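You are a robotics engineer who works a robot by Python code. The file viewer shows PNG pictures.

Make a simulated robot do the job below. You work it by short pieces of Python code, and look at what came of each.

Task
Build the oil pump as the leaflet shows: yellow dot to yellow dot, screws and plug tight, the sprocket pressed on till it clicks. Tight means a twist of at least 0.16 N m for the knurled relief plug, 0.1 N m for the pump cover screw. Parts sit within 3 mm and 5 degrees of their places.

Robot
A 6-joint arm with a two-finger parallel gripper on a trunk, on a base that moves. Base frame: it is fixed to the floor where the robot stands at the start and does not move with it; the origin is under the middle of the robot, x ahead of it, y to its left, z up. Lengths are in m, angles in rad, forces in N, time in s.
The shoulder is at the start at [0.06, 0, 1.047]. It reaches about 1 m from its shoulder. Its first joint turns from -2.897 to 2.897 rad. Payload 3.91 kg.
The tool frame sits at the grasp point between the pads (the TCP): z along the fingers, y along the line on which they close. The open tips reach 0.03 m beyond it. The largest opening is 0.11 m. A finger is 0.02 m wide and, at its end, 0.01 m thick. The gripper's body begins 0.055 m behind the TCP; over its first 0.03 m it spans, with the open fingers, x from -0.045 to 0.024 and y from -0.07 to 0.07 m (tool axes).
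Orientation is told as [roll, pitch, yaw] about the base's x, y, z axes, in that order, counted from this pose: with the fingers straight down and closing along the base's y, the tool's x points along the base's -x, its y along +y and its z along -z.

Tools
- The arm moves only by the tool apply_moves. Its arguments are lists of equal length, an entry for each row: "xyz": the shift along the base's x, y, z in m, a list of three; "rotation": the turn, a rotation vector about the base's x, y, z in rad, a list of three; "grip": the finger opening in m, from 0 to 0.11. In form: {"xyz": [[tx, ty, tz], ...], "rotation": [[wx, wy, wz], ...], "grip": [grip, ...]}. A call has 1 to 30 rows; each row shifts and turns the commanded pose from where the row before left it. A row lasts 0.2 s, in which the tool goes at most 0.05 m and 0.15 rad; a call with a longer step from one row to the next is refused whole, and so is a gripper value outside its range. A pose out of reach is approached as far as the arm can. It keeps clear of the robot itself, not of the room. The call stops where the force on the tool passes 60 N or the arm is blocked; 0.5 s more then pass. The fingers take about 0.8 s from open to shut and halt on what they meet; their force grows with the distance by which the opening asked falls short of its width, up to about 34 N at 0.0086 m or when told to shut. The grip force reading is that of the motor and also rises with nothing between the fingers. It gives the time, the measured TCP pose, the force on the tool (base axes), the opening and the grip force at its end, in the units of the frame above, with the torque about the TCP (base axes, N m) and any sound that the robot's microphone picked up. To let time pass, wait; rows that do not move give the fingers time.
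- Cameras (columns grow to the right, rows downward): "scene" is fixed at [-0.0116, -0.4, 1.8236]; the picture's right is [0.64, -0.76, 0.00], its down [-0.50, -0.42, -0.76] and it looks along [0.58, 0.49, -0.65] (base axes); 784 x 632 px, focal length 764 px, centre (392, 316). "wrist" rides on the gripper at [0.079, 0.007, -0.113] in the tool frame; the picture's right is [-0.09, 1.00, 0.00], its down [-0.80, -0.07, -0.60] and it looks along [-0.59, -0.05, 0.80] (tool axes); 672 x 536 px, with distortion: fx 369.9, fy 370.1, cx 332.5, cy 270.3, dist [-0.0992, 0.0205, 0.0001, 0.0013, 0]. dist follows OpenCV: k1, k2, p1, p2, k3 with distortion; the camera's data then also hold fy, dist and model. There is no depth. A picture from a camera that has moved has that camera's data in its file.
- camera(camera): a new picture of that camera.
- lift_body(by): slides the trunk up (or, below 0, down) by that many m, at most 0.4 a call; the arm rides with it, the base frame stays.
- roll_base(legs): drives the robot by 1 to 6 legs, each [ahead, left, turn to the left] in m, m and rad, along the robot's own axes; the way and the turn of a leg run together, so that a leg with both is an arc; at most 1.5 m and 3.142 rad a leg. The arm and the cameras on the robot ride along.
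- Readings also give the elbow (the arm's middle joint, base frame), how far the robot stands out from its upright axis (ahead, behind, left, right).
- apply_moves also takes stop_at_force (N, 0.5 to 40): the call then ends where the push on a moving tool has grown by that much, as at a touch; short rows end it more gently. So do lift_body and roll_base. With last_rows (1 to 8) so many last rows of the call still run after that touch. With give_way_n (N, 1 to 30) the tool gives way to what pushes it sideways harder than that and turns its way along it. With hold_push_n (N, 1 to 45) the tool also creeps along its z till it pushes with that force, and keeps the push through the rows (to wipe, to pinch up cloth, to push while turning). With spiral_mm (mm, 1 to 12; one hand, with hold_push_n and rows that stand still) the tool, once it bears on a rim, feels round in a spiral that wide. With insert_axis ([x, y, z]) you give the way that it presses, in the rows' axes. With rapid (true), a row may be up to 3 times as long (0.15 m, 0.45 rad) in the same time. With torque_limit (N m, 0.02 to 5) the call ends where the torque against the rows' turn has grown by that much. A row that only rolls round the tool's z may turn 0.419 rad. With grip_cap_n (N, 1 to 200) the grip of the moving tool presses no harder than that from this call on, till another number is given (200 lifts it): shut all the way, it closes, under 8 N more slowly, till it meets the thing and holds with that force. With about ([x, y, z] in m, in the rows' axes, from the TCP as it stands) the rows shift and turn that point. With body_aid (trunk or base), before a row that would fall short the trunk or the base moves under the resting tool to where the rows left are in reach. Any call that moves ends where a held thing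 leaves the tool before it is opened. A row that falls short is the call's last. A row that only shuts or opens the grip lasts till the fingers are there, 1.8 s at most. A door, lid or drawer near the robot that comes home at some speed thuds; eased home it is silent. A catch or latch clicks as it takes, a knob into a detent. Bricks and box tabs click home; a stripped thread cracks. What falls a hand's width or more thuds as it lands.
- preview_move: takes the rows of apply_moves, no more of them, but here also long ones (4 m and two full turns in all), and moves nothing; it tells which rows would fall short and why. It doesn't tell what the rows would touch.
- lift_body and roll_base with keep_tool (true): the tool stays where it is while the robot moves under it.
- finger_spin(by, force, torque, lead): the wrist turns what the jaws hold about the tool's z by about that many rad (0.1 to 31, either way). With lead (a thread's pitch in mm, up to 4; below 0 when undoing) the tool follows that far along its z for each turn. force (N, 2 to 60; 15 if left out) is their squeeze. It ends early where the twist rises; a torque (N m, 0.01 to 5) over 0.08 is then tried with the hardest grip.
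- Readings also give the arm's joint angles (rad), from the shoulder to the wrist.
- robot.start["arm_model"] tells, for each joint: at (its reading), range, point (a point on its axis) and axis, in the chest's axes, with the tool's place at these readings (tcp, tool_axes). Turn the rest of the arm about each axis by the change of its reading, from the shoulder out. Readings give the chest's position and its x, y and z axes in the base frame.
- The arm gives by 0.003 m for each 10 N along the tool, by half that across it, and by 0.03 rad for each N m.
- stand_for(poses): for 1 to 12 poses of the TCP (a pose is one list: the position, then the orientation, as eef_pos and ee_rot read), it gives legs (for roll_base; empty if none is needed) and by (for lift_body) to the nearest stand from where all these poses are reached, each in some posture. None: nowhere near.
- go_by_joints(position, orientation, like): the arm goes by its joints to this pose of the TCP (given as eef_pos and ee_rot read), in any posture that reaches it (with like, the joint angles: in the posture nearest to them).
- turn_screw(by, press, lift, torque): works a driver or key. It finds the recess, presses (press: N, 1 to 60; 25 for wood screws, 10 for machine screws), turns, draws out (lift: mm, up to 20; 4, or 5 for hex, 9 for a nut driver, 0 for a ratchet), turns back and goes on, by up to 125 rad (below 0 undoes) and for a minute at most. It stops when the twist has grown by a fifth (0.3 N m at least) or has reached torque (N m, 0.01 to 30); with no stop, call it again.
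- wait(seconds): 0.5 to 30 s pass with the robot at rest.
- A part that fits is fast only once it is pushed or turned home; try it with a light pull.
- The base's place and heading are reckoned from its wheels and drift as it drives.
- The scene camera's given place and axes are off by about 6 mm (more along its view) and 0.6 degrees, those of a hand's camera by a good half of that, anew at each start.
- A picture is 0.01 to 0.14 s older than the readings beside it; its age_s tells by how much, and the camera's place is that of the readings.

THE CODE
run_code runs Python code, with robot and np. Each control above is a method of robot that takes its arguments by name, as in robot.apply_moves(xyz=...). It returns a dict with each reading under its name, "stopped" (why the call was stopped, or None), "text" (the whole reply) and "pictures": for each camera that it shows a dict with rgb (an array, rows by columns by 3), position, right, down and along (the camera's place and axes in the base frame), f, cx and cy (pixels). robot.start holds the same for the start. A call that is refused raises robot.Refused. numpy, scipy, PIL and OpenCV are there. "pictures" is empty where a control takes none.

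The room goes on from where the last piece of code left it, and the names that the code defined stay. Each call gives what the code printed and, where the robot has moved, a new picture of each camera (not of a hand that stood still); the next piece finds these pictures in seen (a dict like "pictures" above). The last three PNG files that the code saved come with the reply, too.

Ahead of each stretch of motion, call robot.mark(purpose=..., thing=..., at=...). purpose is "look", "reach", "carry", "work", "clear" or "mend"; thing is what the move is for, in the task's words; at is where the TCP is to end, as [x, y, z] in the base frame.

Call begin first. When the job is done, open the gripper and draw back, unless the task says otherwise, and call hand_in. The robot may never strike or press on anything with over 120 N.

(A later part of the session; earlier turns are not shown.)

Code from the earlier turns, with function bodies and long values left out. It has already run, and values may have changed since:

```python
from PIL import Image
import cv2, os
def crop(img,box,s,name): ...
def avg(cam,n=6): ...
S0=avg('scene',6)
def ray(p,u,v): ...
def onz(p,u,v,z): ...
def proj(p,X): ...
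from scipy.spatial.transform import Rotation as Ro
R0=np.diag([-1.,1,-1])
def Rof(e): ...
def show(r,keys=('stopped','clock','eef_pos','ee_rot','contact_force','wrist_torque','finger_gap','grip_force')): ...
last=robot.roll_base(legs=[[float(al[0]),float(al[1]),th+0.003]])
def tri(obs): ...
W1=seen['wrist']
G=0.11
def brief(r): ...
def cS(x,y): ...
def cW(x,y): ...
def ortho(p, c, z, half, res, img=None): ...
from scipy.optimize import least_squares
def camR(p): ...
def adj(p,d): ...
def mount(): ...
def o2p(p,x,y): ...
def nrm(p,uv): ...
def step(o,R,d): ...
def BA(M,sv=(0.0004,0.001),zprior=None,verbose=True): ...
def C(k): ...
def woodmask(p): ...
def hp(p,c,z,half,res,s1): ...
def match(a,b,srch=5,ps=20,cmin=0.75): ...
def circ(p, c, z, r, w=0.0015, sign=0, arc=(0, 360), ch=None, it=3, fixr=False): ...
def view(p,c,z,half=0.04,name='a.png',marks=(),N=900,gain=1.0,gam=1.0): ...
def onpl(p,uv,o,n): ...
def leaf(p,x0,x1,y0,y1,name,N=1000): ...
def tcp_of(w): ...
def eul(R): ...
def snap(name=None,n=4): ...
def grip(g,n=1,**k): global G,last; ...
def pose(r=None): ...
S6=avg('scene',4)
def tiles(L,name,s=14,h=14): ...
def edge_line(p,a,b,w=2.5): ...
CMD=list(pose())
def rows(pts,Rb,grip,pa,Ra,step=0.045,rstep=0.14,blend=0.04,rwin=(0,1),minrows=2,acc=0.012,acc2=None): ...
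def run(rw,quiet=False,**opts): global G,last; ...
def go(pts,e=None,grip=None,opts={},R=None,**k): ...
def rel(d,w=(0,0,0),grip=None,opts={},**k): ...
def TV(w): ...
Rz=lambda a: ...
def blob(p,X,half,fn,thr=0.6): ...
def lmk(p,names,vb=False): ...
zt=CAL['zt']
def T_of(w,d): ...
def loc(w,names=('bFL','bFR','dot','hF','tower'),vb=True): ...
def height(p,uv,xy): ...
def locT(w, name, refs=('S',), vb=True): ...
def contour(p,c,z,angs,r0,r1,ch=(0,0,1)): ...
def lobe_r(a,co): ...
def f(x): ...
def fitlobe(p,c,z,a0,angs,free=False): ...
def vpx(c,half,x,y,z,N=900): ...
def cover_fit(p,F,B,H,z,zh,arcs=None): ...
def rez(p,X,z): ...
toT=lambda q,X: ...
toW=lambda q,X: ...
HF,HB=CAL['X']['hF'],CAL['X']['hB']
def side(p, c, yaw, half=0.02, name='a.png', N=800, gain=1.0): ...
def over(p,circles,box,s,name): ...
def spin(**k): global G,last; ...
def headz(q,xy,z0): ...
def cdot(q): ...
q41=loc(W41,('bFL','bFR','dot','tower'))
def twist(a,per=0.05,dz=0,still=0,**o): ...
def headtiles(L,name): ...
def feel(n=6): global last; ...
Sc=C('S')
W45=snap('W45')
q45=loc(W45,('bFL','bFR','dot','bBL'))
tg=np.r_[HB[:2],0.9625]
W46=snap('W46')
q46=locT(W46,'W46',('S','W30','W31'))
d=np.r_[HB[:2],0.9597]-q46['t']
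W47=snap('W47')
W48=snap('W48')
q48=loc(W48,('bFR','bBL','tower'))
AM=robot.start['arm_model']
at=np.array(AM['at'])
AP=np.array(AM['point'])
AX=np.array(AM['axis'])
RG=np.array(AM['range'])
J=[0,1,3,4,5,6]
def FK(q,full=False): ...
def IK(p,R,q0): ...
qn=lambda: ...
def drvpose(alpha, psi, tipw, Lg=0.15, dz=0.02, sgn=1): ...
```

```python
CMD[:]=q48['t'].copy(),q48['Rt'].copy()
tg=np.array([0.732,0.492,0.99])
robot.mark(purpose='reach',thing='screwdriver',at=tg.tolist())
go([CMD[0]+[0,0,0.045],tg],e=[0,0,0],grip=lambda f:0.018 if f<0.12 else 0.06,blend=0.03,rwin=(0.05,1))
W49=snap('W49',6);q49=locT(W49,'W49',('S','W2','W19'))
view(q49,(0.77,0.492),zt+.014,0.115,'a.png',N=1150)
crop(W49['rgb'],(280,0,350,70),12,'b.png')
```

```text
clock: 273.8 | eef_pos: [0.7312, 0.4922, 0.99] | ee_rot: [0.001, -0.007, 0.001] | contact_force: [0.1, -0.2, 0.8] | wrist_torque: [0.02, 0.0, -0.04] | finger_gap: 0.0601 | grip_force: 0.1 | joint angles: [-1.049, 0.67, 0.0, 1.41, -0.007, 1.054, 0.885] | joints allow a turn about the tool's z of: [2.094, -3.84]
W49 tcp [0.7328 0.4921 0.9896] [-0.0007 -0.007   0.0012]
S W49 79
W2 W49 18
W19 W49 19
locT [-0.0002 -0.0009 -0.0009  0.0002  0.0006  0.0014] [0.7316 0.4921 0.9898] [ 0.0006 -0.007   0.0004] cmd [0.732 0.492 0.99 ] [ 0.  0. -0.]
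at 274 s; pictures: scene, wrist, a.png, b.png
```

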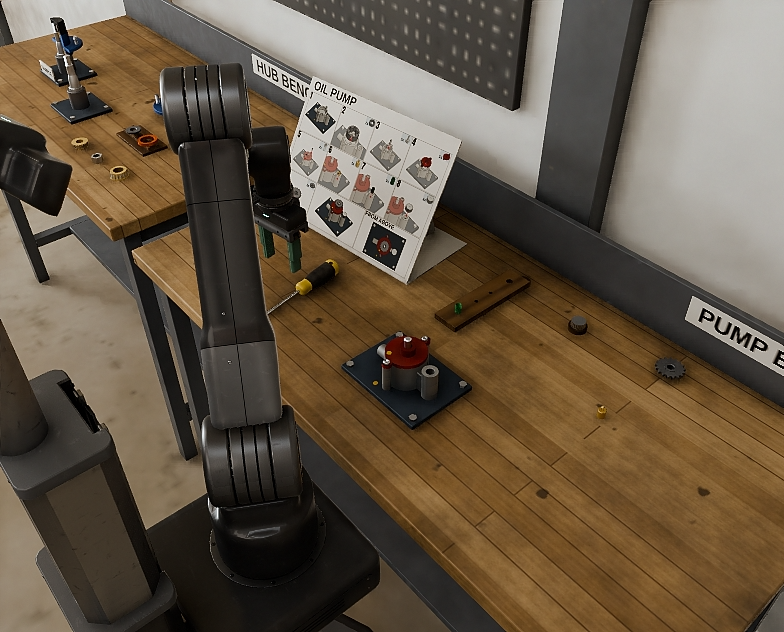

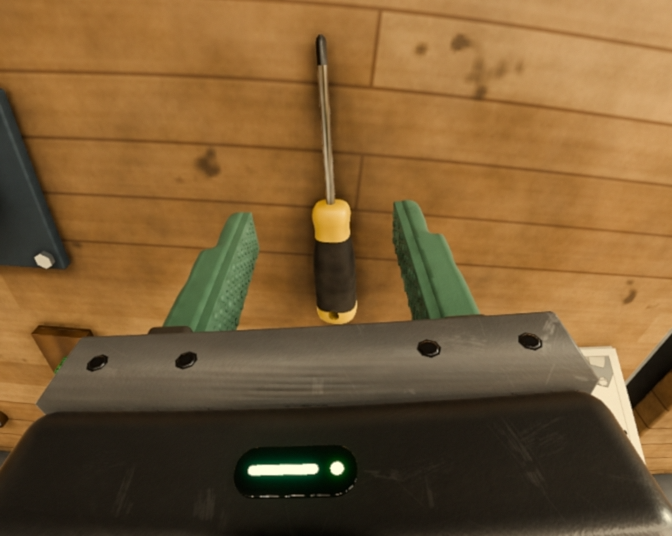

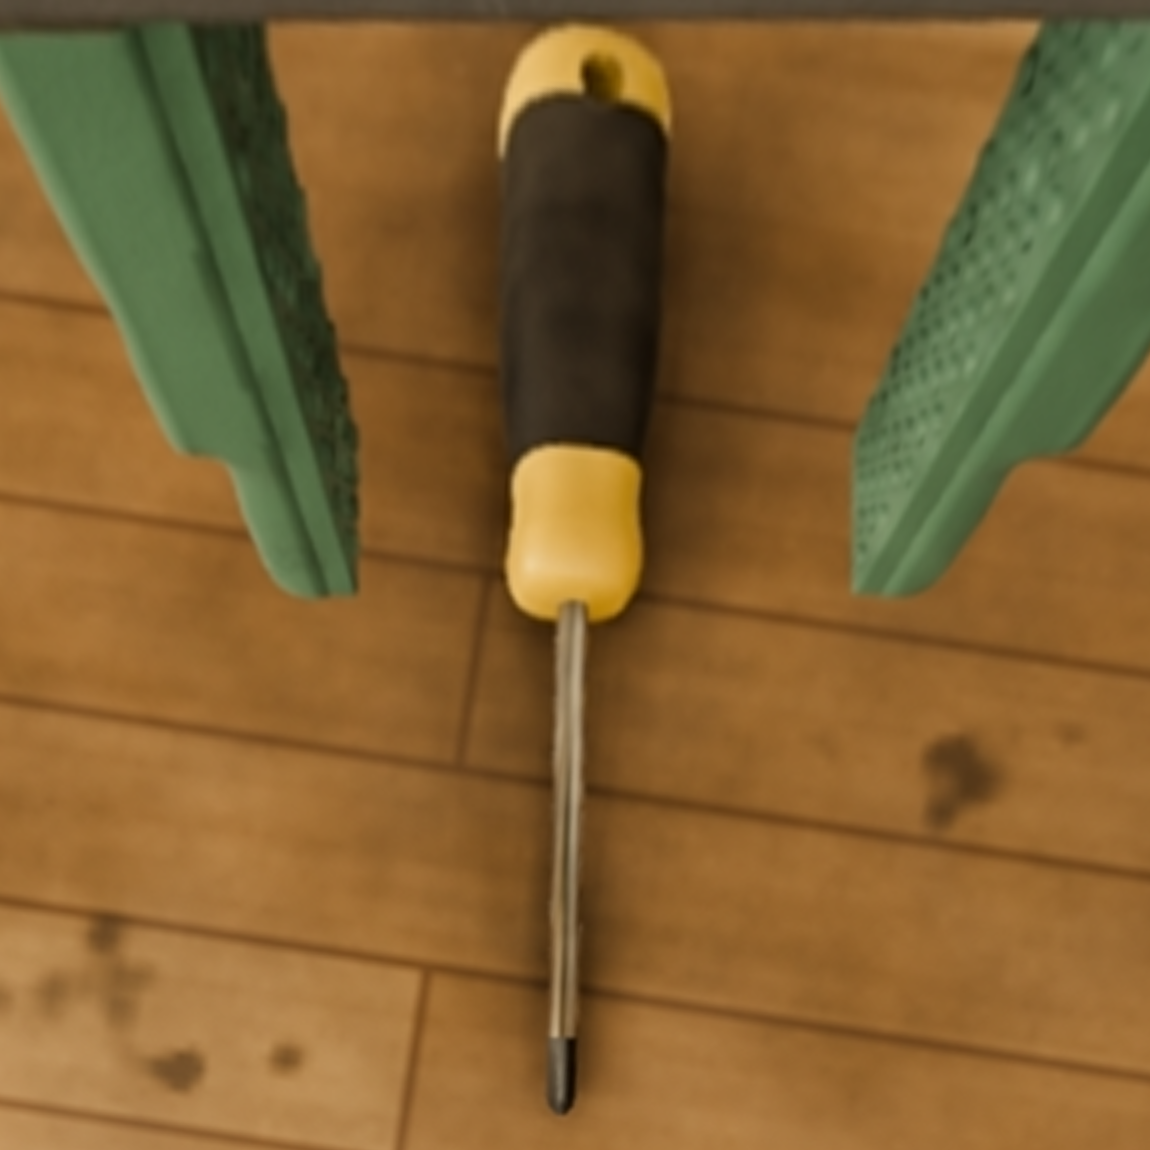

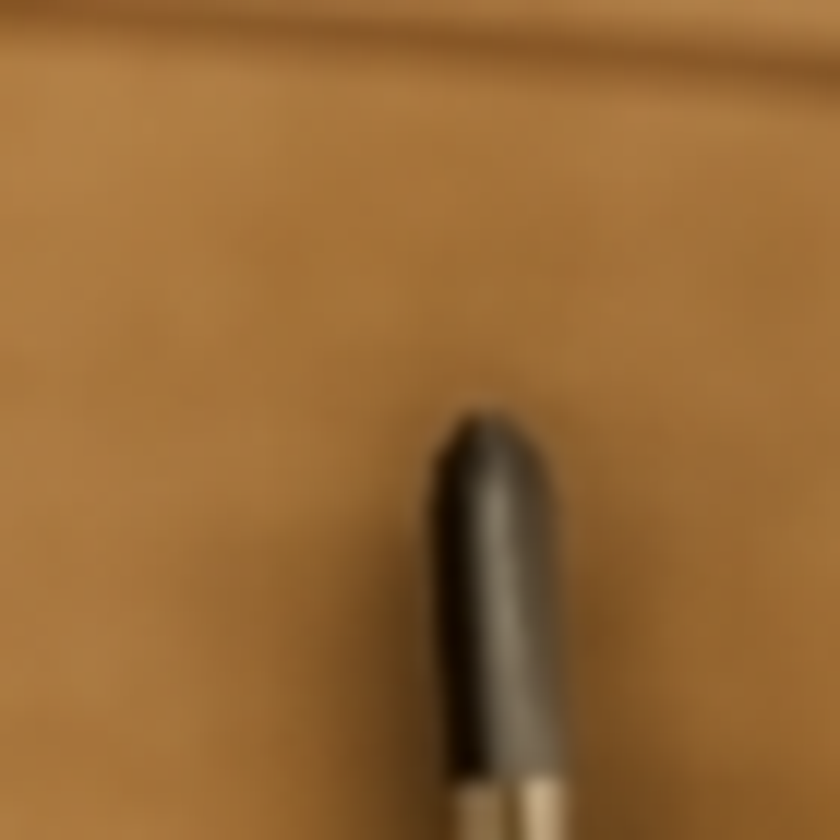

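```python
Sc=C('S')
Savg=dict(Sc);Savg['rgb']=np.mean([S0['rgb'],S6['rgb']],0).astype(np.uint8) if False else S0['rgb']
vp=lambda x,y:vpx((0.77,0.492),.115,x,y,zt+.014,1150)
A_,B_=vp(561,1113),vp(586,125)
nW=np.cross(A_-q49['position'],B_-q49['position']);nW/=np.linalg.norm(nW)
crop(S0['rgb'],(252,252,348,326),13,'a.png')
cS2=lambda x,y:(252+x/13,252+y/13)
# silhouette centre line in the scene picture, mapped on the upright plane
u=(B_-A_)/np.linalg.norm(B_-A_);w=np.cross(nW,u);w*=np.sign(w[2])
s=np.arange(-.01,.22,.0002);h=np.arange(.04,-.04,-.0002);SS,HH=np.meshgrid(s,h)
Q=A_+SS.reshape(-1,1)*u+HH.reshape(-1,1)*w
ims=[]
for p in(Sc,q41):
    uv=(proj(p,Q)-.5).reshape(len(h),len(s),2).astype(np.float32);o=cv2.remap(p['rgb'],uv[...,0],uv[...,1],cv2.INTER_CUBIC);cv2.line(o,(0,200),(2000,200),(0,255,255),1);ims.append(o)
Image.fromarray(np.vstack(ims)).save('b.png');print(A_,B_,u,w)
```

```text
[0.6624 0.4948 0.8726] [0.86   0.4898 0.8726] [ 0.9997 -0.0253  0.    ] [0.0008 0.0302 0.9995]
at 274 s; pictures: a.png, b.png
```

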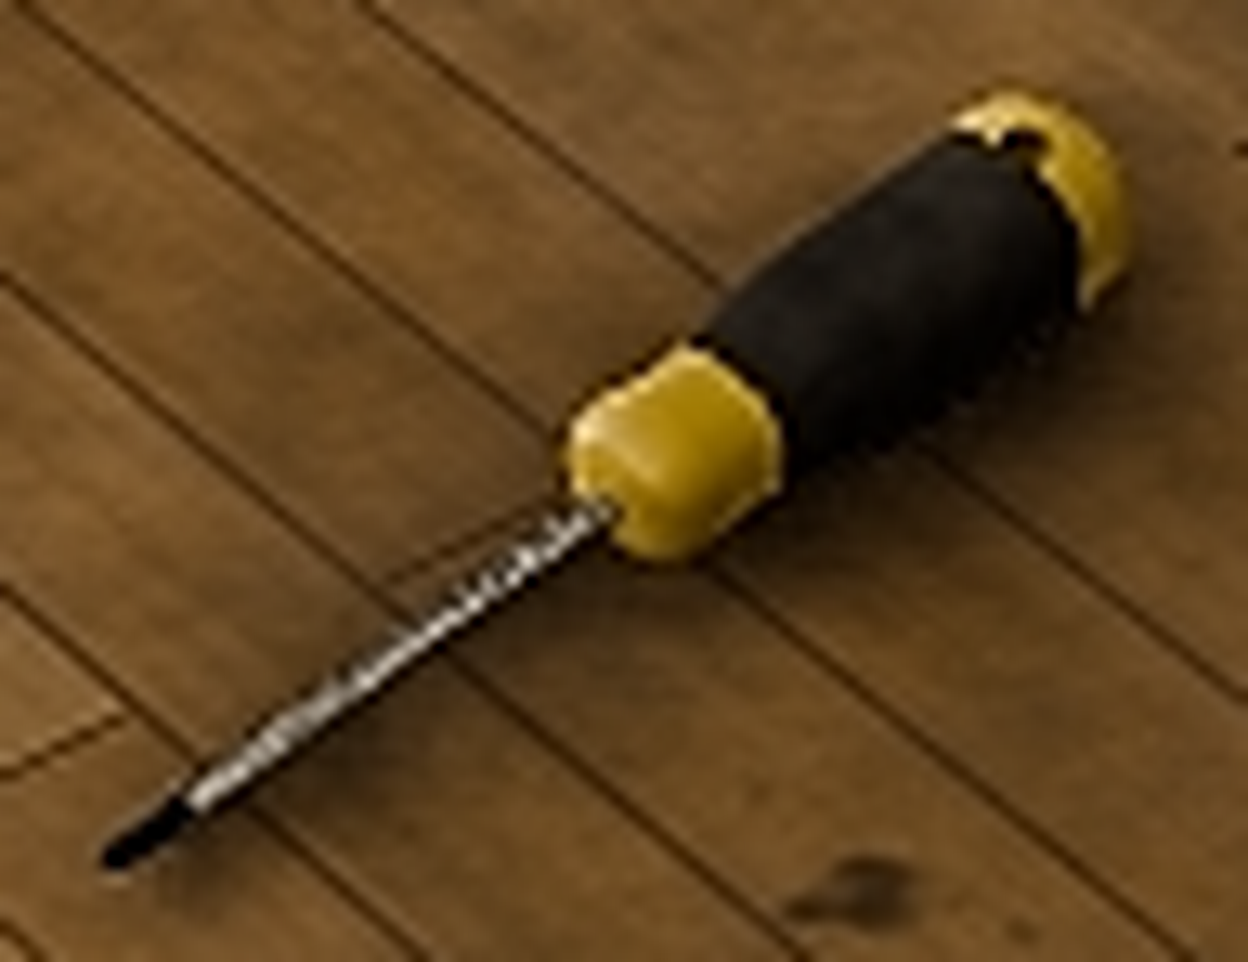

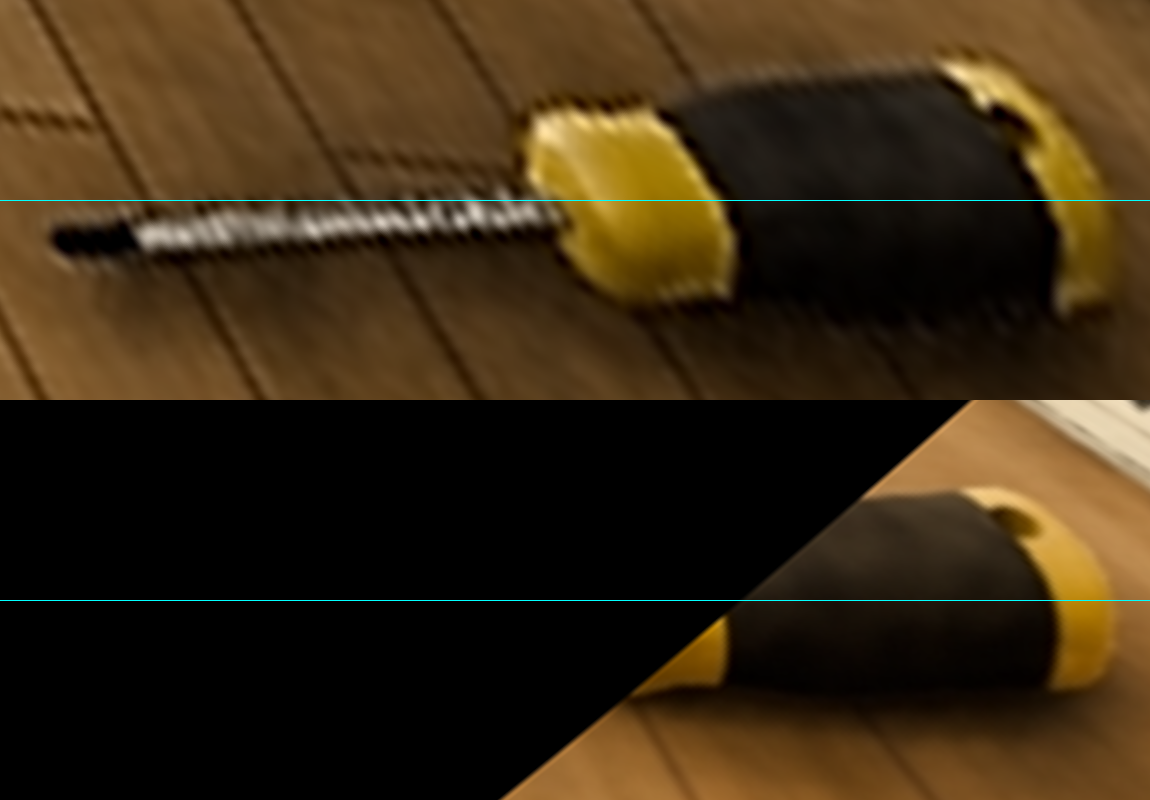

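```python
DT=A_+0.0004*u-0.0082*w;DA=u+0.0548*w;DA/=np.linalg.norm(DA)   # tip, direction to the butt
al=np.radians(58);dyaw=np.arctan2(DA[1],DA[0]);gp=np.pi/2-al-np.arcsin(DA[2])
Rg=Rof([0,gp,dyaw]);Gp=DT+0.158*DA
dz=0.03-(Gp[2]-(zt+0.002+0.01*np.sin(gp)))/np.cos(gp);Pg=Gp-Rg@[0,0,dz];print(DT,DA,gp,dz,Pg)
def pv(poses,p0=None,R_=None):
    p,R=CMD if p0 is None else (p0,R_);X=[];Wv=[]
    for a,A in poses: X.append((a-p).tolist());Wv.append(Ro.from_matrix(A@R.T).as_rotvec().tolist());p,R=a,A
    print(robot.preview_move(xyz=X,rotation=Wv,grip=[G]*len(X))['text'])
for Hh in(HF,HB):
    ps=list(range(350,209,-10))
    L=[drvpose(al,np.radians(a),np.r_[Hh[:2],0.929],0.158,dz) for a in ps]
    q=np.array([-1.0,0.3,2.1,-1,1.3,2.4])
    for a,(p,R) in list(zip(ps,L))[::-1]:
        q,e=IK(p,R,q);print(a,np.round(q,2),round(e,4))
    pv([(Pg,Rg),(Pg+[0,0,.15],Rg),(L[5][0]+[0,0,.05],L[5][1]),(L[2][0]+[0,0,.05],L[2][1])]+L)
```

```text
[0.6628 0.4945 0.8644] [ 0.9982 -0.0236  0.0547] 0.5037850869392856 0.021301528685760553 [0.8308 0.4906 0.8917]
210 [-0.59  0.65  1.42 -0.09  2.08  3.04] 0.0
220 [-0.66  0.63  1.47 -0.2   2.03  2.94] 0.0
230 [-0.72  0.61  1.53 -0.3   1.98  2.85] 0.0
240 [-0.78  0.58  1.59 -0.39  1.91  2.76] 0.0
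250 [-0.84  0.55  1.67 -0.48  1.83  2.69] 0.0
260 [-0.89  0.51  1.75 -0.57  1.75  2.63] 0.0
270 [-0.94  0.46  1.83 -0.65  1.67  2.57] 0.0
280 [-0.99  0.41  1.92 -0.74  1.57  2.53] 0.0
290 [-1.03  0.35  2.02 -0.84  1.48  2.48] 0.0
300 [-1.05  0.29  2.11 -0.94  1.38  2.45] 0.0
310 [-1.06  0.23  2.2  -1.06  1.27  2.41] 0.0
320 [-1.05  0.16  2.29 -1.19  1.15  2.37] 0.0
330 [-0.99  0.08  2.38 -1.35  1.01  2.33] 0.0
340 [-0.86  0.01  2.45 -1.56  0.82  2.3 ] 0.0
350 [-0.62 -0.07  2.5  -1.91  0.55  2.32] 0.0
would fall short: row 5, 19 (row 5: the arm would meet the robot's body; short by 0.004 m and 0.035 rad; the last pose is in reach with the trunk moved by 0.05 m; with body_aid the robot looks for a place from which the rows are in reach)
210 [-0.51  0.81  1.15 -0.19  2.18  2.94] 0.0
220 [-0.56  0.78  1.22 -0.3   2.11  2.82] 0.0
230 [-0.61  0.76  1.29 -0.4   2.03  2.72] 0.0
240 [-0.66  0.72  1.37 -0.5   1.94  2.63] 0.0
250 [-0.71  0.68  1.46 -0.59  1.85  2.56] 0.0
260 [-0.75  0.63  1.55 -0.68  1.74  2.49] 0.0
270 [-0.78  0.58  1.65 -0.77  1.63  2.44] 0.0
280 [-0.81  0.53  1.76 -0.86  1.52  2.4 ] 0.0
290 [-0.83  0.47  1.86 -0.96  1.4   2.36] 0.0
300 [-0.83  0.41  1.96 -1.07  1.27  2.33] 0.0
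310 [-0.82  0.35  2.06 -1.21  1.14  2.31] 0.0
320 [-0.77  0.28  2.15 -1.37  0.99  2.3 ] 0.0
330 [-0.68  0.22  2.23 -1.57  0.82  2.3 ] 0.0
340 [-0.54  0.16  2.29 -1.85  0.62  2.34] 0.0
350 [-0.31  0.11  2.31 -2.33  0.37  2.54] 0.0
would fall short: row 18, 19 (row 18: joint 5 at its end (1 is at the shoulder); short by 0.004 m and 0.209 rad; no clear posture reaches the last pose from here; it does with the base 0.141 m ahead and 0.141 to the left; it does with the tool turned by [0.14, -0.227, 0.0] rad about the base axes; with body_aid the robot looks for a place from which the rows are in reach)
at 274 s; pictures: scene, wrist
```

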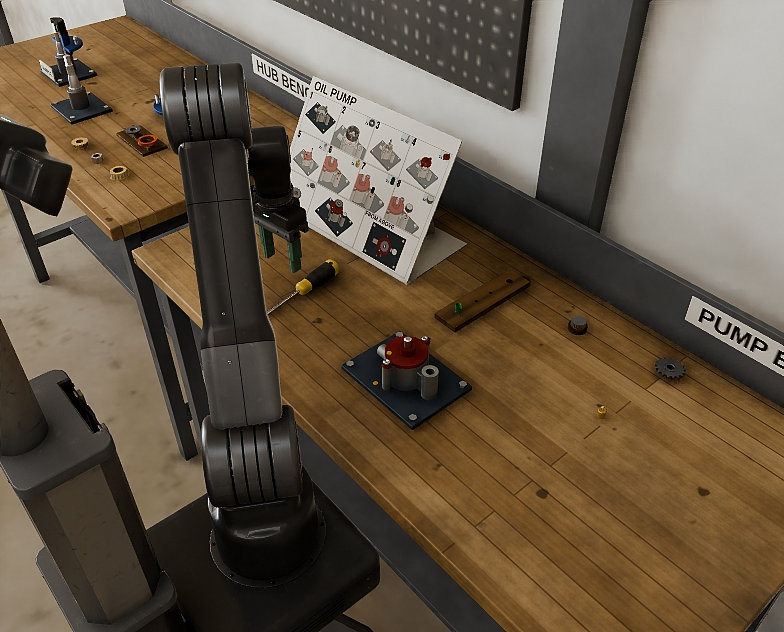

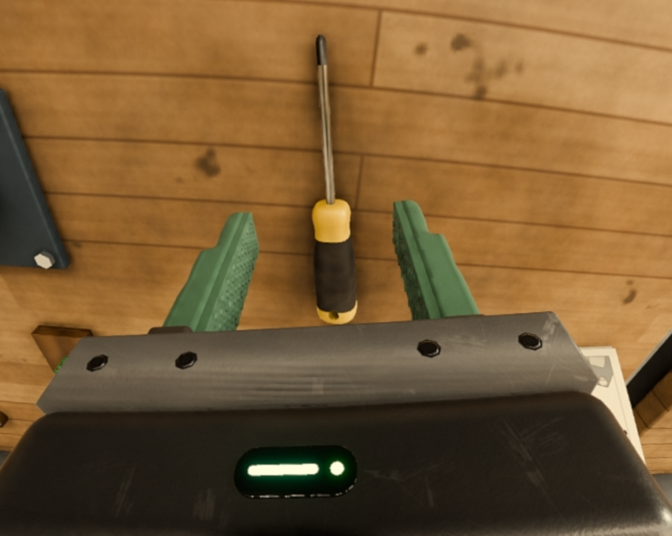

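```python
robot.mark(purpose='reach',thing='screwdriver',at=Pg.tolist())
go([Pg+[0,0,0.05],Pg+[0,0,0.007]],R=Rg,grip=0.048,blend=0.04,acc=0.008,acc2=0.005,rwin=(0,0.9))
W50=snap('W50');q50=locT(W50,'W50',('S','W49'))
print(toT(q50,DT),toT(q50,Gp))
view(q50,(0.77,0.492),zt+.012,0.115,'a.png',[(DT,.003),(Gp,.015),(DT+.1*DA,.003)],N=900)
```

```text
clock: 276.9 | eef_pos: [0.8302, 0.4915, 0.8997] | ee_rot: [0.003, 0.502, -0.019] | contact_force: [0.8, -0.1, -0.5] | wrist_torque: [-0.01, -0.01, 0.02] | finger_gap: 0.0484 | grip_force: 0.0 | joint angles: [-0.812, 1.122, 0.0, 0.827, 0.302, 1.595, 0.609] | joints allow a turn about the tool's z of: [2.269, -3.491]
W50 tcp [0.83   0.4912 0.8983] [-0.0021  0.5023 -0.0223]
S W50 36
W49 W50 23
locT [-0.0001  0.0005 -0.0002 -0.0003  0.0026 -0.0002] [0.8306 0.4914 0.8985] [ 0.0007  0.5018 -0.0204] cmd [0.8308 0.4906 0.8987] [-0.      0.5038 -0.0236]
[-0.1307 -0.0004 -0.1106] [ 0.0034 -0.0008 -0.0271]
at 277 s; pictures: scene, wrist, a.png
```

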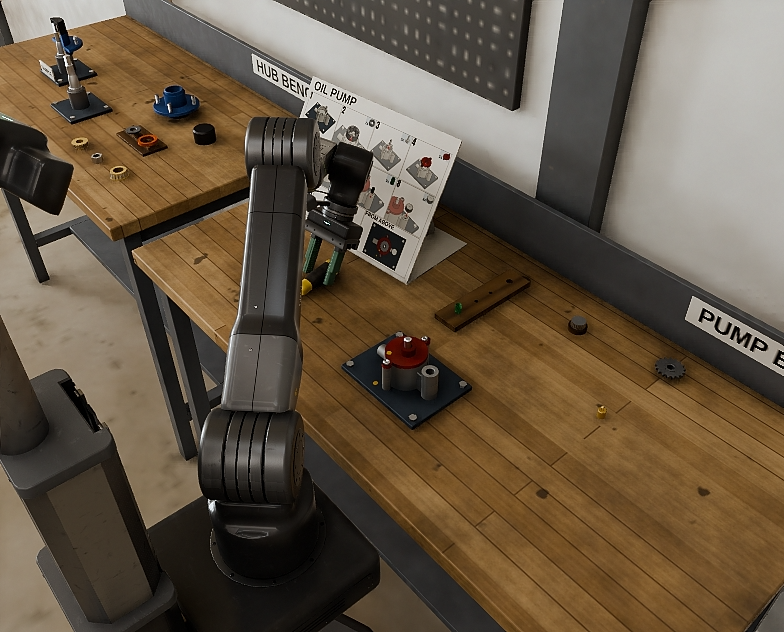

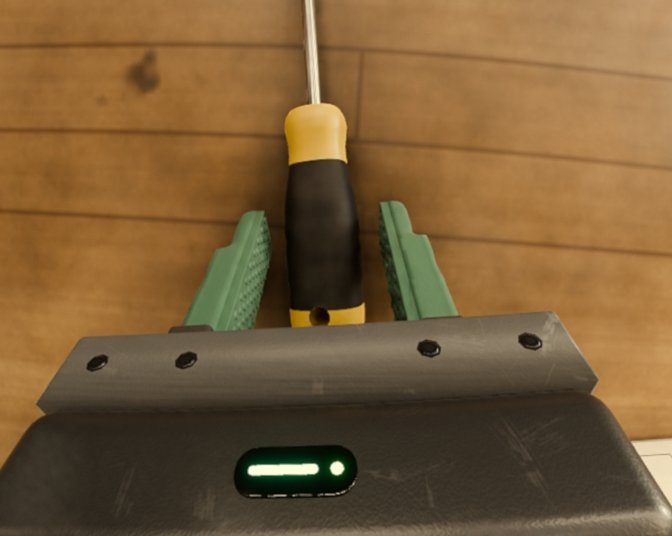

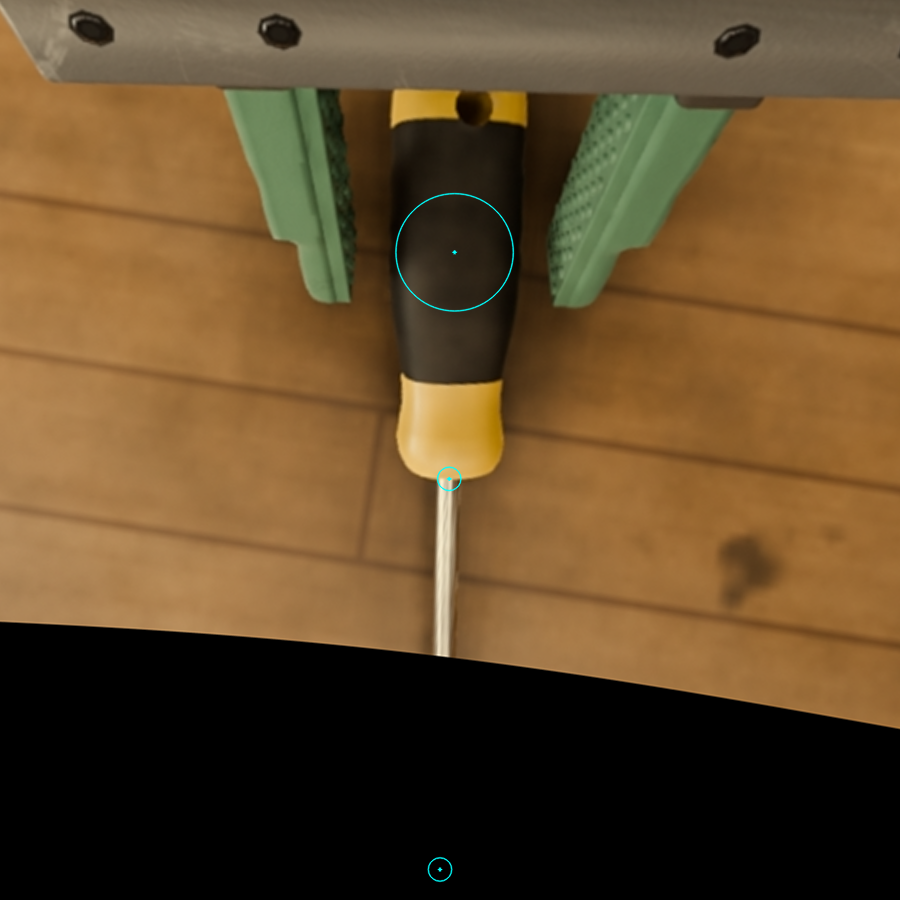

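```python
rel([0,-0.0007,-0.0068],acc=0.003)
W51=snap('W51');q51=locT(W51,'W51',('S','W49','W50'))
grip(0.0,2)
W52=snap('W52');q52=locT(W52,'W52',('S','W49','W50','W51'))
def drvfeat(w):
    # sub-pixel places of the handle's bands, nose and of the shaft's centre line
    im=w['rgb'].astype(float);out={}
    def vedge(u0,u1,v0,v1,g,sg):
        p=g[v0:v1,u0:u1].mean(1);d=sg*np.diff(p);k=d.argmax();k0,k1=max(k-2,0),k+3;ww=np.clip(d[k0:k1],0,None)
        return round(v0+1+float((np.arange(k0,k0+len(ww))*ww).sum()/ww.sum()),2)
    out['band1']=vedge(308,326,148,180,im[...,0],-1);out['band2']=vedge(336,346,295,320,im[...,0],1)
    for v in(4,50,95):
        p=im[v-3:v+4,290:335,2].mean(0);p=np.clip(p-np.median(p)-25,0,None);out['u%d'%v]=round(290.5+float((p*np.arange(45)).sum()/p.sum()),2)
    return out
print(drvfeat(W51),drvfeat(W52))
for q in(q51,q52): print(toT(q,DT),toT(q,Gp))
Image.fromarray(np.hstack([cv2.resize(w['rgb'][:330,250:400],None,fx=3.5,fy=3.5,interpolation=cv2.INTER_CUBIC) for w in(W51,W52)])).save('a.png')
Image.fromarray(np.hstack([view(q,(0.79,0.492),zt+.014,0.08,None,N=1000)[:,330:670] for q in(q51,q52)])).save('b.png')
```

```text
clock: 277.8 | eef_pos: [0.8296, 0.4902, 0.8931] | ee_rot: [0.001, 0.502, -0.021] | contact_force: [0.7, 0.2, -0.7] | wrist_torque: [0.02, -0.02, -0.04] | finger_gap: 0.0484 | grip_force: 0.0 | joint angles: [-0.812, 1.131, 0.0, 0.831, 0.302, 1.585, 0.606] | joints allow a turn about the tool's z of: [2.269, -3.491]
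W51 tcp [0.8309 0.4907 0.8922] [ 0.0011  0.5026 -0.021 ]
S W51 38
W49 W51 24
W50 W51 38
locT [ 0.0001 -0.0007 -0.     -0.0004  0.     -0.0006] [0.8303 0.4908 0.8921] [ 0.001   0.5022 -0.0204] cmd [0.8308 0.4899 0.8919] [-0.      0.5038 -0.0236]
clock: 279.4 | eef_pos: [0.8299, 0.4899, 0.8933] | ee_rot: [0.004, 0.5, -0.019] | contact_force: [0.6, 0.8, -0.2] | mean force: [0.14, 0.13, 0.19] | wrist_torque: [0.0, 0.04, 0.01] | finger_gap: 0.0328 | grip_force: 33.8 | joint angles: [-0.81, 1.129, 0.0, 0.833, 0.302, 1.581, 0.604] | joints allow a turn about the tool's z of: [2.269, -3.491]
W52 tcp [0.8312 0.4892 0.8908] [ 0.0017  0.4992 -0.0201]
S W52 35
W49 W52 19
W50 W52 35
W51 W52 38
locT [ 0.001  -0.0005 -0.0016  0.0005  0.0017  0.001 ] [0.8305 0.4906 0.8923] [ 0.0038  0.4995 -0.0199] cmd [0.8308 0.4899 0.8919] [-0.      0.5038 -0.0236]
{'band1': 157.82, 'band2': 314.27, 'u4': 309.72, 'u50': 312.95, 'u95': 316.08} {'band1': 156.09, 'band2': 312.6, 'u4': 308.51, 'u50': 312.05, 'u95': 315.32}
[-0.1335  0.0002 -0.1049] [ 0.0006 -0.0002 -0.0214]
[-0.1339  0.0002 -0.1048] [ 0.0004 -0.0001 -0.0217]
at 279 s; pictures: scene, wrist, a.png, b.png
```

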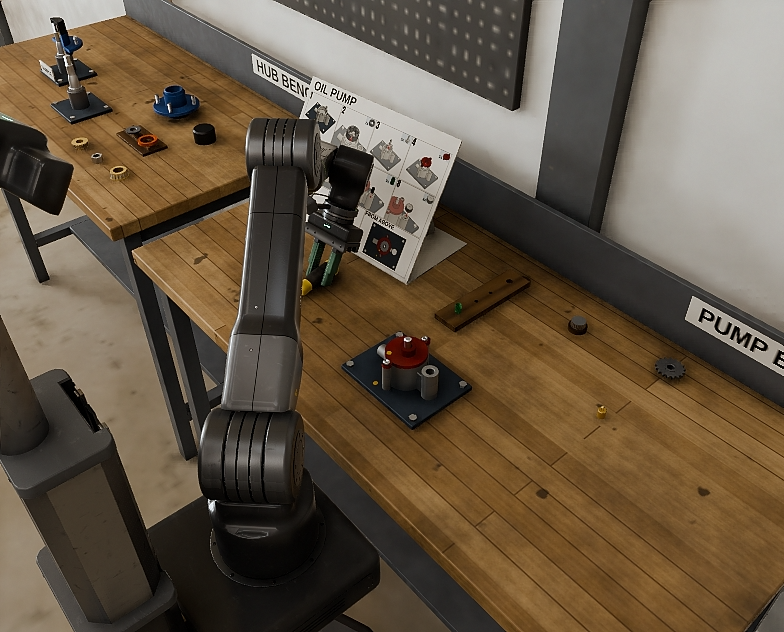

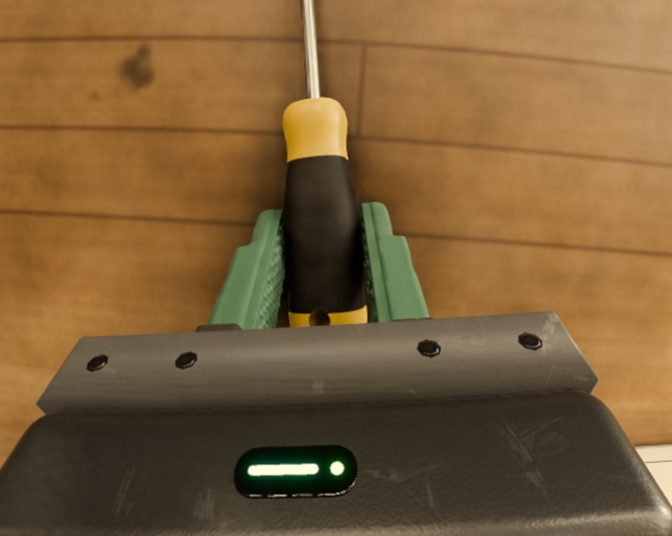

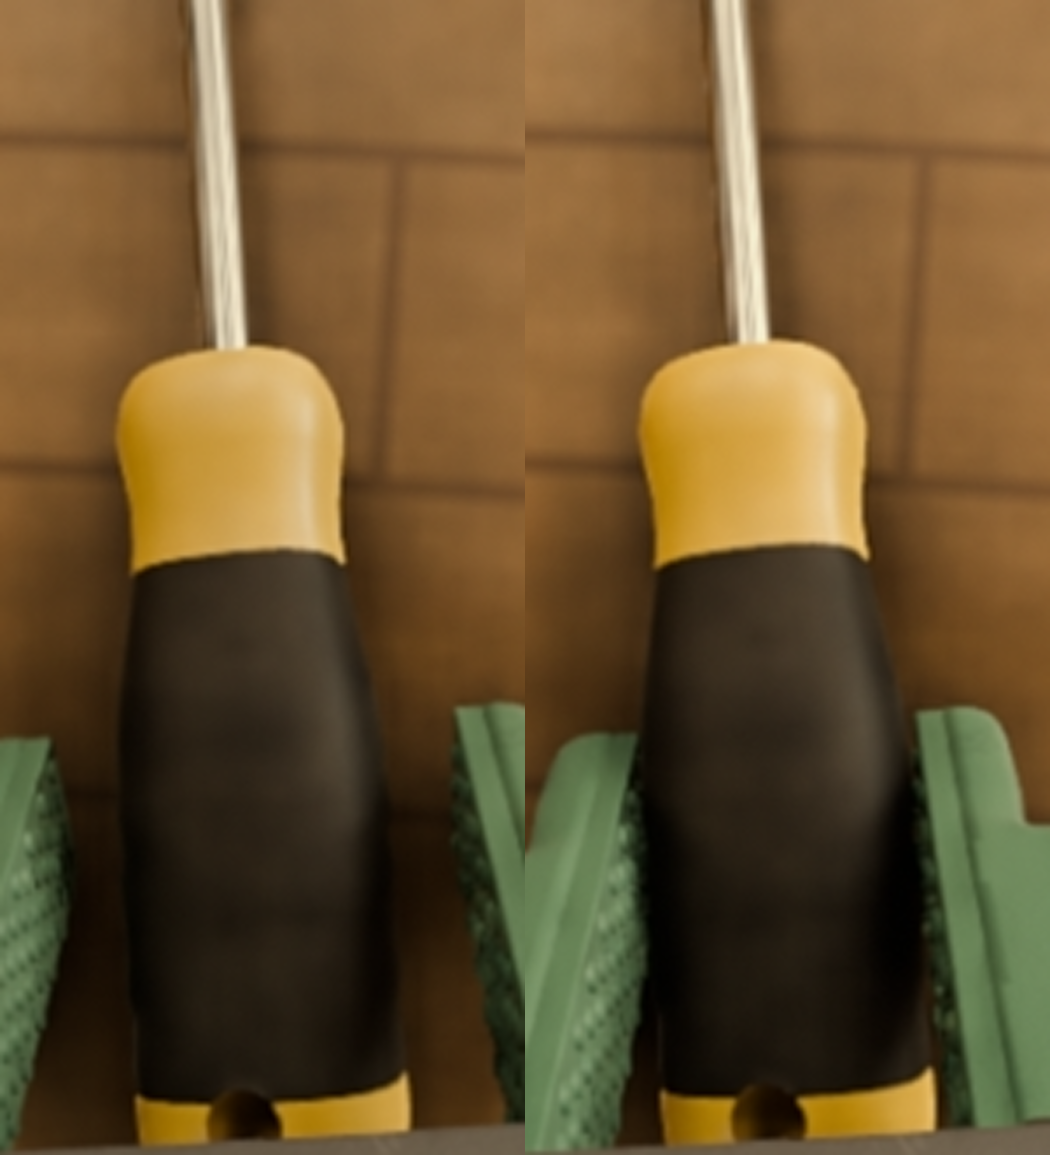

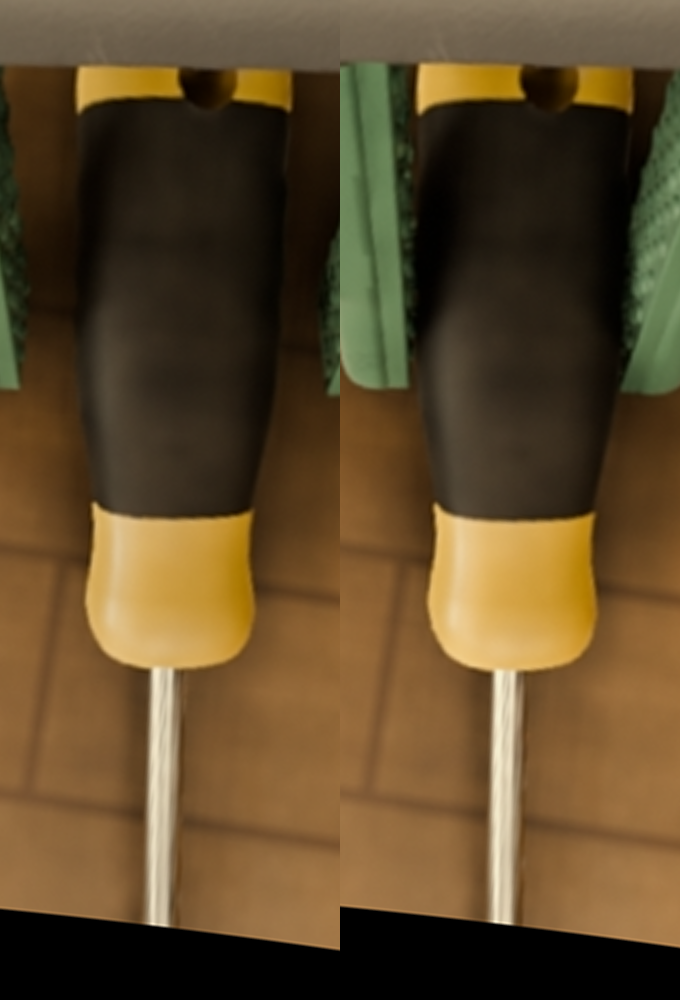

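```python
TIP=R0@np.array([-0.1342,-0.0007,-0.1049]);GC=R0@np.array([0.0002,-0.0001,-0.0217]);F52=drvfeat(W52)
def dpose(psi,tipw):
    d=(TIP-GC)/np.linalg.norm(TIP-GC);y=np.array([0,1.,0]);y=y-d*(y@d);y/=np.linalg.norm(y)
    _,Rn=drvpose(al,np.radians(psi),np.zeros(3));Y=Rn[:,1];D=np.array([0,0,-1.])
    R=np.stack([d,y,np.cross(d,y)],1);R=np.stack([D,Y,np.cross(D,Y)],1)@R.T
    return np.array(tipw)-R@TIP,R
def jpath(poses,qs,n,wts):
    # smooth Bezier in joint space through the given control poses
    from scipy.special import comb
    t=np.linspace(0,1,n+1);t=t-np.sin(2*np.pi*t)/(2*np.pi)*0.85
    Qc=np.repeat(np.array(qs),wts,0);m=len(Qc)-1
    Q=sum(comb(m,k)*((1-t)**(m-k)*t**k)[:,None]*Qc[k] for k in range(m+1))
    return [FK(q) for q in Q],Q
def torows(L,g):
    return dict(xyz=[(b[0]-a[0]).tolist() for a,b in zip(L,L[1:])],rotation=[Ro.from_matrix(b[1]@a[1].T).as_rotvec().tolist() for a,b in zip(L,L[1:])],grip=[g]*(len(L)-1))
PICK=(CMD[0].copy(),CMD[1].copy())
Pw=dpose(338,np.r_[HF[:2],0.9317+0.008])
ctl=[PICK,(PICK[0]+[-0.02,0,0.14],PICK[1]),(Pw[0]+[0,0,.09],Pw[1]),Pw]
qs=[IK(*ctl[0],qn())[0],IK(*ctl[1],qn())[0],IK(*ctl[2],np.array([-.86,0,2.4,-1.5,.8,2.3]))[0],IK(*ctl[3],np.array([-.86,0,2.4,-1.5,.8,2.3]))[0]];print(np.array(qs))
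L,Q=jpath(ctl,qs,44,[1,2,1,1]);rw=torows(L,0.0)
print(np.linalg.norm(rw['xyz'],axis=1).max(),np.linalg.norm(rw['rotation'],axis=1).max())
for (p,R),q in list(zip(L,Q))[::3]: print(p,p+R@TIP,FK(q,True)[2][4])
```

```text
[[-0.8107  1.1327  0.8299  0.3023  1.5852  0.6086]
 [-0.8287  0.9294  0.8145  0.3171  1.7882  0.6922]
 [-1.0178 -0.1939  2.2266 -1.1664  1.0614  1.8346]
 [-0.9212 -0.0098  2.4229 -1.4659  0.888   2.2559]]
0.030818580410778586 0.13118788014061075
[0.8308 0.4899 0.8919] [0.6627 0.4931 0.8648] [0.9298 0.4875 1.0714]
[0.8303 0.4903 0.8986] [0.6622 0.4937 0.8715] [0.9293 0.4879 1.0781]
[0.8294 0.491  0.9103] [0.6613 0.4944 0.8832] [0.9284 0.4885 1.0898]
[0.8275 0.4914 0.93  ] [0.6594 0.495  0.9028] [0.9262 0.4891 1.1097]
[0.8237 0.4894 0.9578] [0.6559 0.4935 0.9289] [0.9207 0.4887 1.1384]
[0.817  0.4793 0.9917] [0.6504 0.4854 0.9564] [0.9073 0.4847 1.1756]
[0.8055 0.4517 1.0304] [0.6438 0.462  0.9778] [0.8778 0.4725 1.2211]
[0.7881 0.3973 1.0739] [0.6419 0.4101 0.9874] [0.8237 0.4464 1.2697]
[0.7658 0.322  1.1189] [0.6556 0.3267 0.9892] [0.7449 0.4047 1.3054]
[0.7399 0.2545 1.1526] [0.682  0.2446 0.9927] [0.6572 0.3554 1.3108]
[0.7118 0.2171 1.1607] [0.6988 0.2012 0.9916] [0.5833 0.3123 1.2889]
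[0.6876 0.2033 1.1482] [0.6975 0.1901 0.9786] [0.5357 0.2839 1.2599]
[0.6726 0.1992 1.1311] [0.6897 0.1896 0.9619] [0.5125 0.2697 1.2381]
[0.6659 0.198  1.1188] [0.6839 0.1901 0.9496] [0.5041 0.2644 1.2256]
[0.6635 0.1975 1.1119] [0.6811 0.1903 0.9426] [0.5016 0.2627 1.2195]
at 279 s; pictures: none, as the robot has not moved
```

```python
robot.mark(purpose='carry',thing='screwdriver',at=Pw[0].tolist())
print(robot.preview_move(**{k:v[:30] for k,v in rw.items()})['text'])
run({k:v[:14] for k,v in rw.items()})
W53=snap('W53');f53=drvfeat(W53);print(F52,f53)
if not last['stopped'] and abs(f53['band1']-F52['band1'])<2.5:
    print(robot.preview_move(**{k:v[14:] for k,v in rw.items()})['text'])
    run({k:v[14:] for k,v in rw.items()})
    W54=snap('W54');print(drvfeat(W54));q54=locT(W54,'W54',('S','W2','W13','W27'))
    tip=q54['t']+q54['Rt']@TIP;p_,R_=pose();print('tip',tip,p_+R_@TIP,HF)
    S54=avg('scene',6)
    over(C(S54),[(tip,.0008),(tip+[0,0,.015],.003),(tip+[0,0,.05],.003),(np.r_[HF[:2],.9317],.004)],(366,325,406,380),20,'a.png')
```

```text
every row is in reach
clock: 282.7 | eef_pos: [0.8182, 0.4842, 0.9807] | ee_rot: [-0.038, 0.47, -0.056] | contact_force: [-0.3, 0.3, -0.6] | wrist_torque: [-0.03, -0.02, -0.02] | finger_gap: 0.0328 | grip_force: 33.5 | joint angles: [-0.824, 0.983, 0.0, 0.862, 0.272, 1.682, 0.682] | joints allow a turn about the tool's z of: [2.269, -3.665]
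W53 tcp [0.8194 0.4828 0.9804] [-0.0364  0.4696 -0.0575]
{'band1': 156.09, 'band2': 312.6, 'u4': 308.51, 'u50': 312.05, 'u95': 315.32} {'band1': 156.1, 'band2': 312.59, 'u4': 308.4, 'u50': 312.23, 'u95': 315.28}
every row is in reach
clock: 289.8 | eef_pos: [0.6626, 0.1971, 1.1083] | ee_rot: [0.004, -1.023, -0.388] | contact_force: [-0.3, 0.2, 0.2] | wrist_torque: [0.02, -0.01, -0.02] | finger_gap: 0.0324 | grip_force: 34.2 | joint angles: [-0.915, 0.002, 0.0, 2.421, -1.482, 0.885, 2.267] | joints allow a turn about the tool's z of: [0.698, -5.236]
W54 tcp [0.6619 0.1969 1.1076] [ 0.005  -1.021  -0.3873]
code59:14: RuntimeWarning: invalid value encountered in scalar divide
  p=im[v-3:v+4,290:335,2].mean(0);p=np.clip(p-np.median(p)-25,0,None);out['u%d'%v]=round(290.5+float((p*np.arange(45)).sum()/p.sum()),2)
{'band1': 156.15, 'band2': 312.59, 'u4': nan, 'u50': nan, 'u95': nan}
S W54 141
W2 W54 16
W13 W54 28
W27 W54 13
locT [ 0.0009  0.     -0.0009 -0.0002  0.0008  0.0008] [0.6615 0.1982 1.1077] [ 0.0064 -1.0214 -0.3876] cmd [0.6628 0.1973 1.109 ] [ 0.0072 -1.0165 -0.3901]
tip [0.6794 0.1909 0.9385] [0.6802 0.1894 0.9388] [0.68   0.1903 0.9205]
at 290 s; pictures: scene, wrist, a.png
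```

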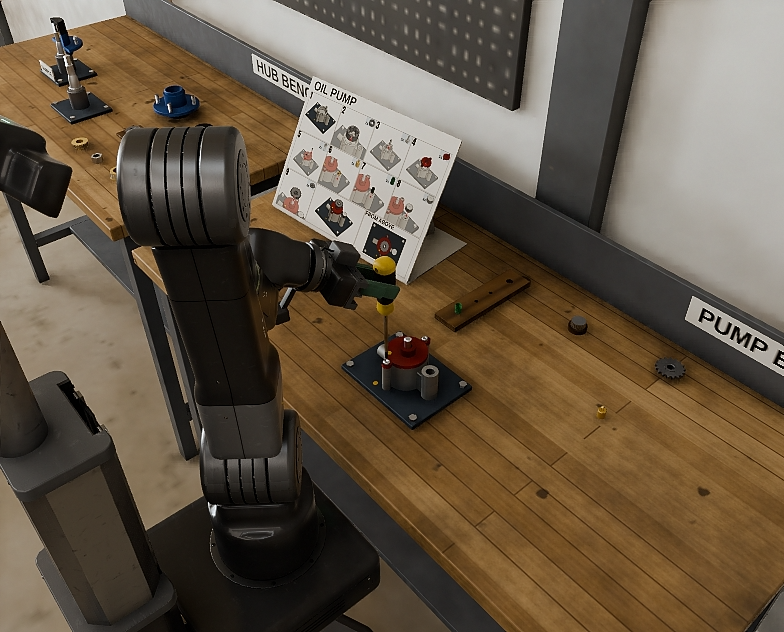

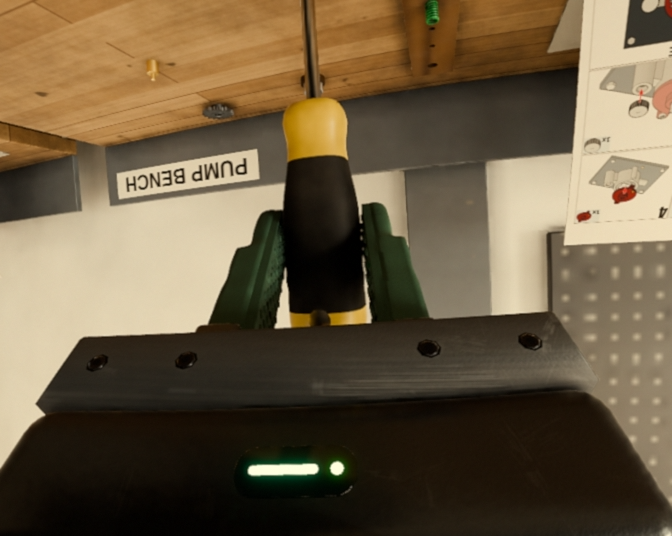

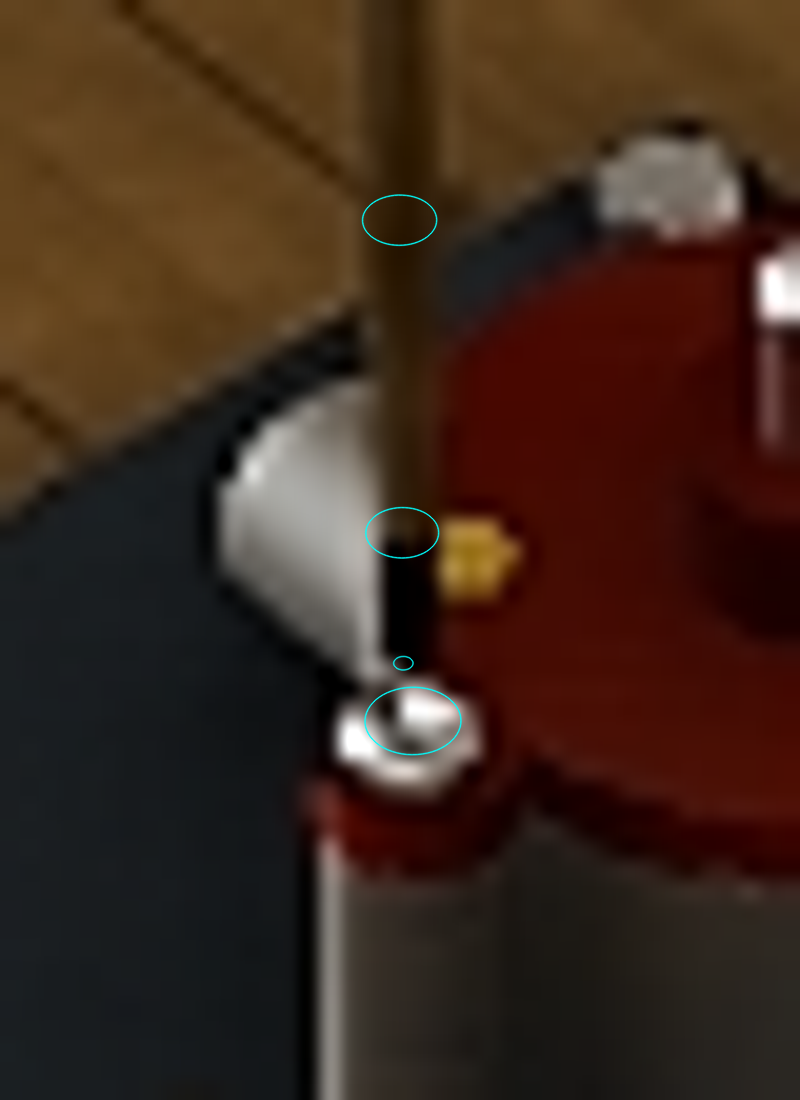

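```python
def tipnow(name):
    w=snap(name);p_,R_=pose();t=p_+R_@TIP
    im=w['rgb'].astype(float)
    import warnings
    with warnings.catch_warnings():
        warnings.simplefilter('ignore');f=drvfeat(w)
    p=im[317:322,298:345,0].mean(0);p=np.clip(np.percentile(p,80)*0.6-p,0,None);hole=298.5+(p*np.arange(len(p))).sum()/p.sum()
    z=R_[:,2];print('tip',t,'psi',round(np.degrees(np.arctan2(z[1],z[0]))%360,1),'bands',f['band1'],f['band2'],'hole',round(hole,2));return w,t
print(tipnow('W54b')[1])
robot.mark(purpose='work',thing='pump cover screw',at=(CMD[0]+[0,0,-.011]).tolist())
rel([0.0002,0,-0.014],acc=0.002,step=0.0015,opts=dict(stop_at_force=4))
W55,t55=tipnow('W55');q55=locT(W55,'W55',('S','W54'));print(q55['t']+q55['Rt']@TIP)
S55=avg('scene',6);over(C(S55),[(np.r_[HF[:2],.9317],.004)],(366,335,406,380),20,'a.png')
```

```text
W54b tcp [0.6619 0.1969 1.1076] [ 0.005  -1.021  -0.3873]
tip [0.6802 0.1894 0.9388] psi 338.1 bands 156.15 312.6 hole 320.79
[0.6802 0.1894 0.9388]
clock: 292.0 | eef_pos: [0.6627, 0.1977, 1.0991] | ee_rot: [0.002, -1.025, -0.383] | contact_force: [-0.2, 0.7, 0.9] | wrist_torque: [-0.06, 0.01, 0.01] | finger_gap: 0.0324 | grip_force: 34.0 | joint angles: [-0.902, 0.028, 0.0, 2.436, -1.527, 0.876, 2.32] | joints allow a turn about the tool's z of: [0.698, -5.236] | stopped in row 9: the force on the tool changed by as much as was asked; the commanded pose now lies on the row's line, as far along as the tool got
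W55 tcp [0.6614 0.1982 1.1019] [-0.0007 -1.025  -0.3832]
tip [0.6803 0.1899 0.9313] psi 338.1 bands 156.17 312.62 hole 320.98
S W55 0
W54 W55 0
locT [0. 0. 0. 0. 0. 0.] [0.6614 0.1982 1.1019] [-0.0007 -1.025  -0.3832] cmd [0.662  0.1979 1.1005] [ 0.0007 -1.025  -0.3831]
[0.6796 0.19   0.9328]
at 292 s; pictures: scene, wrist, a.png
```

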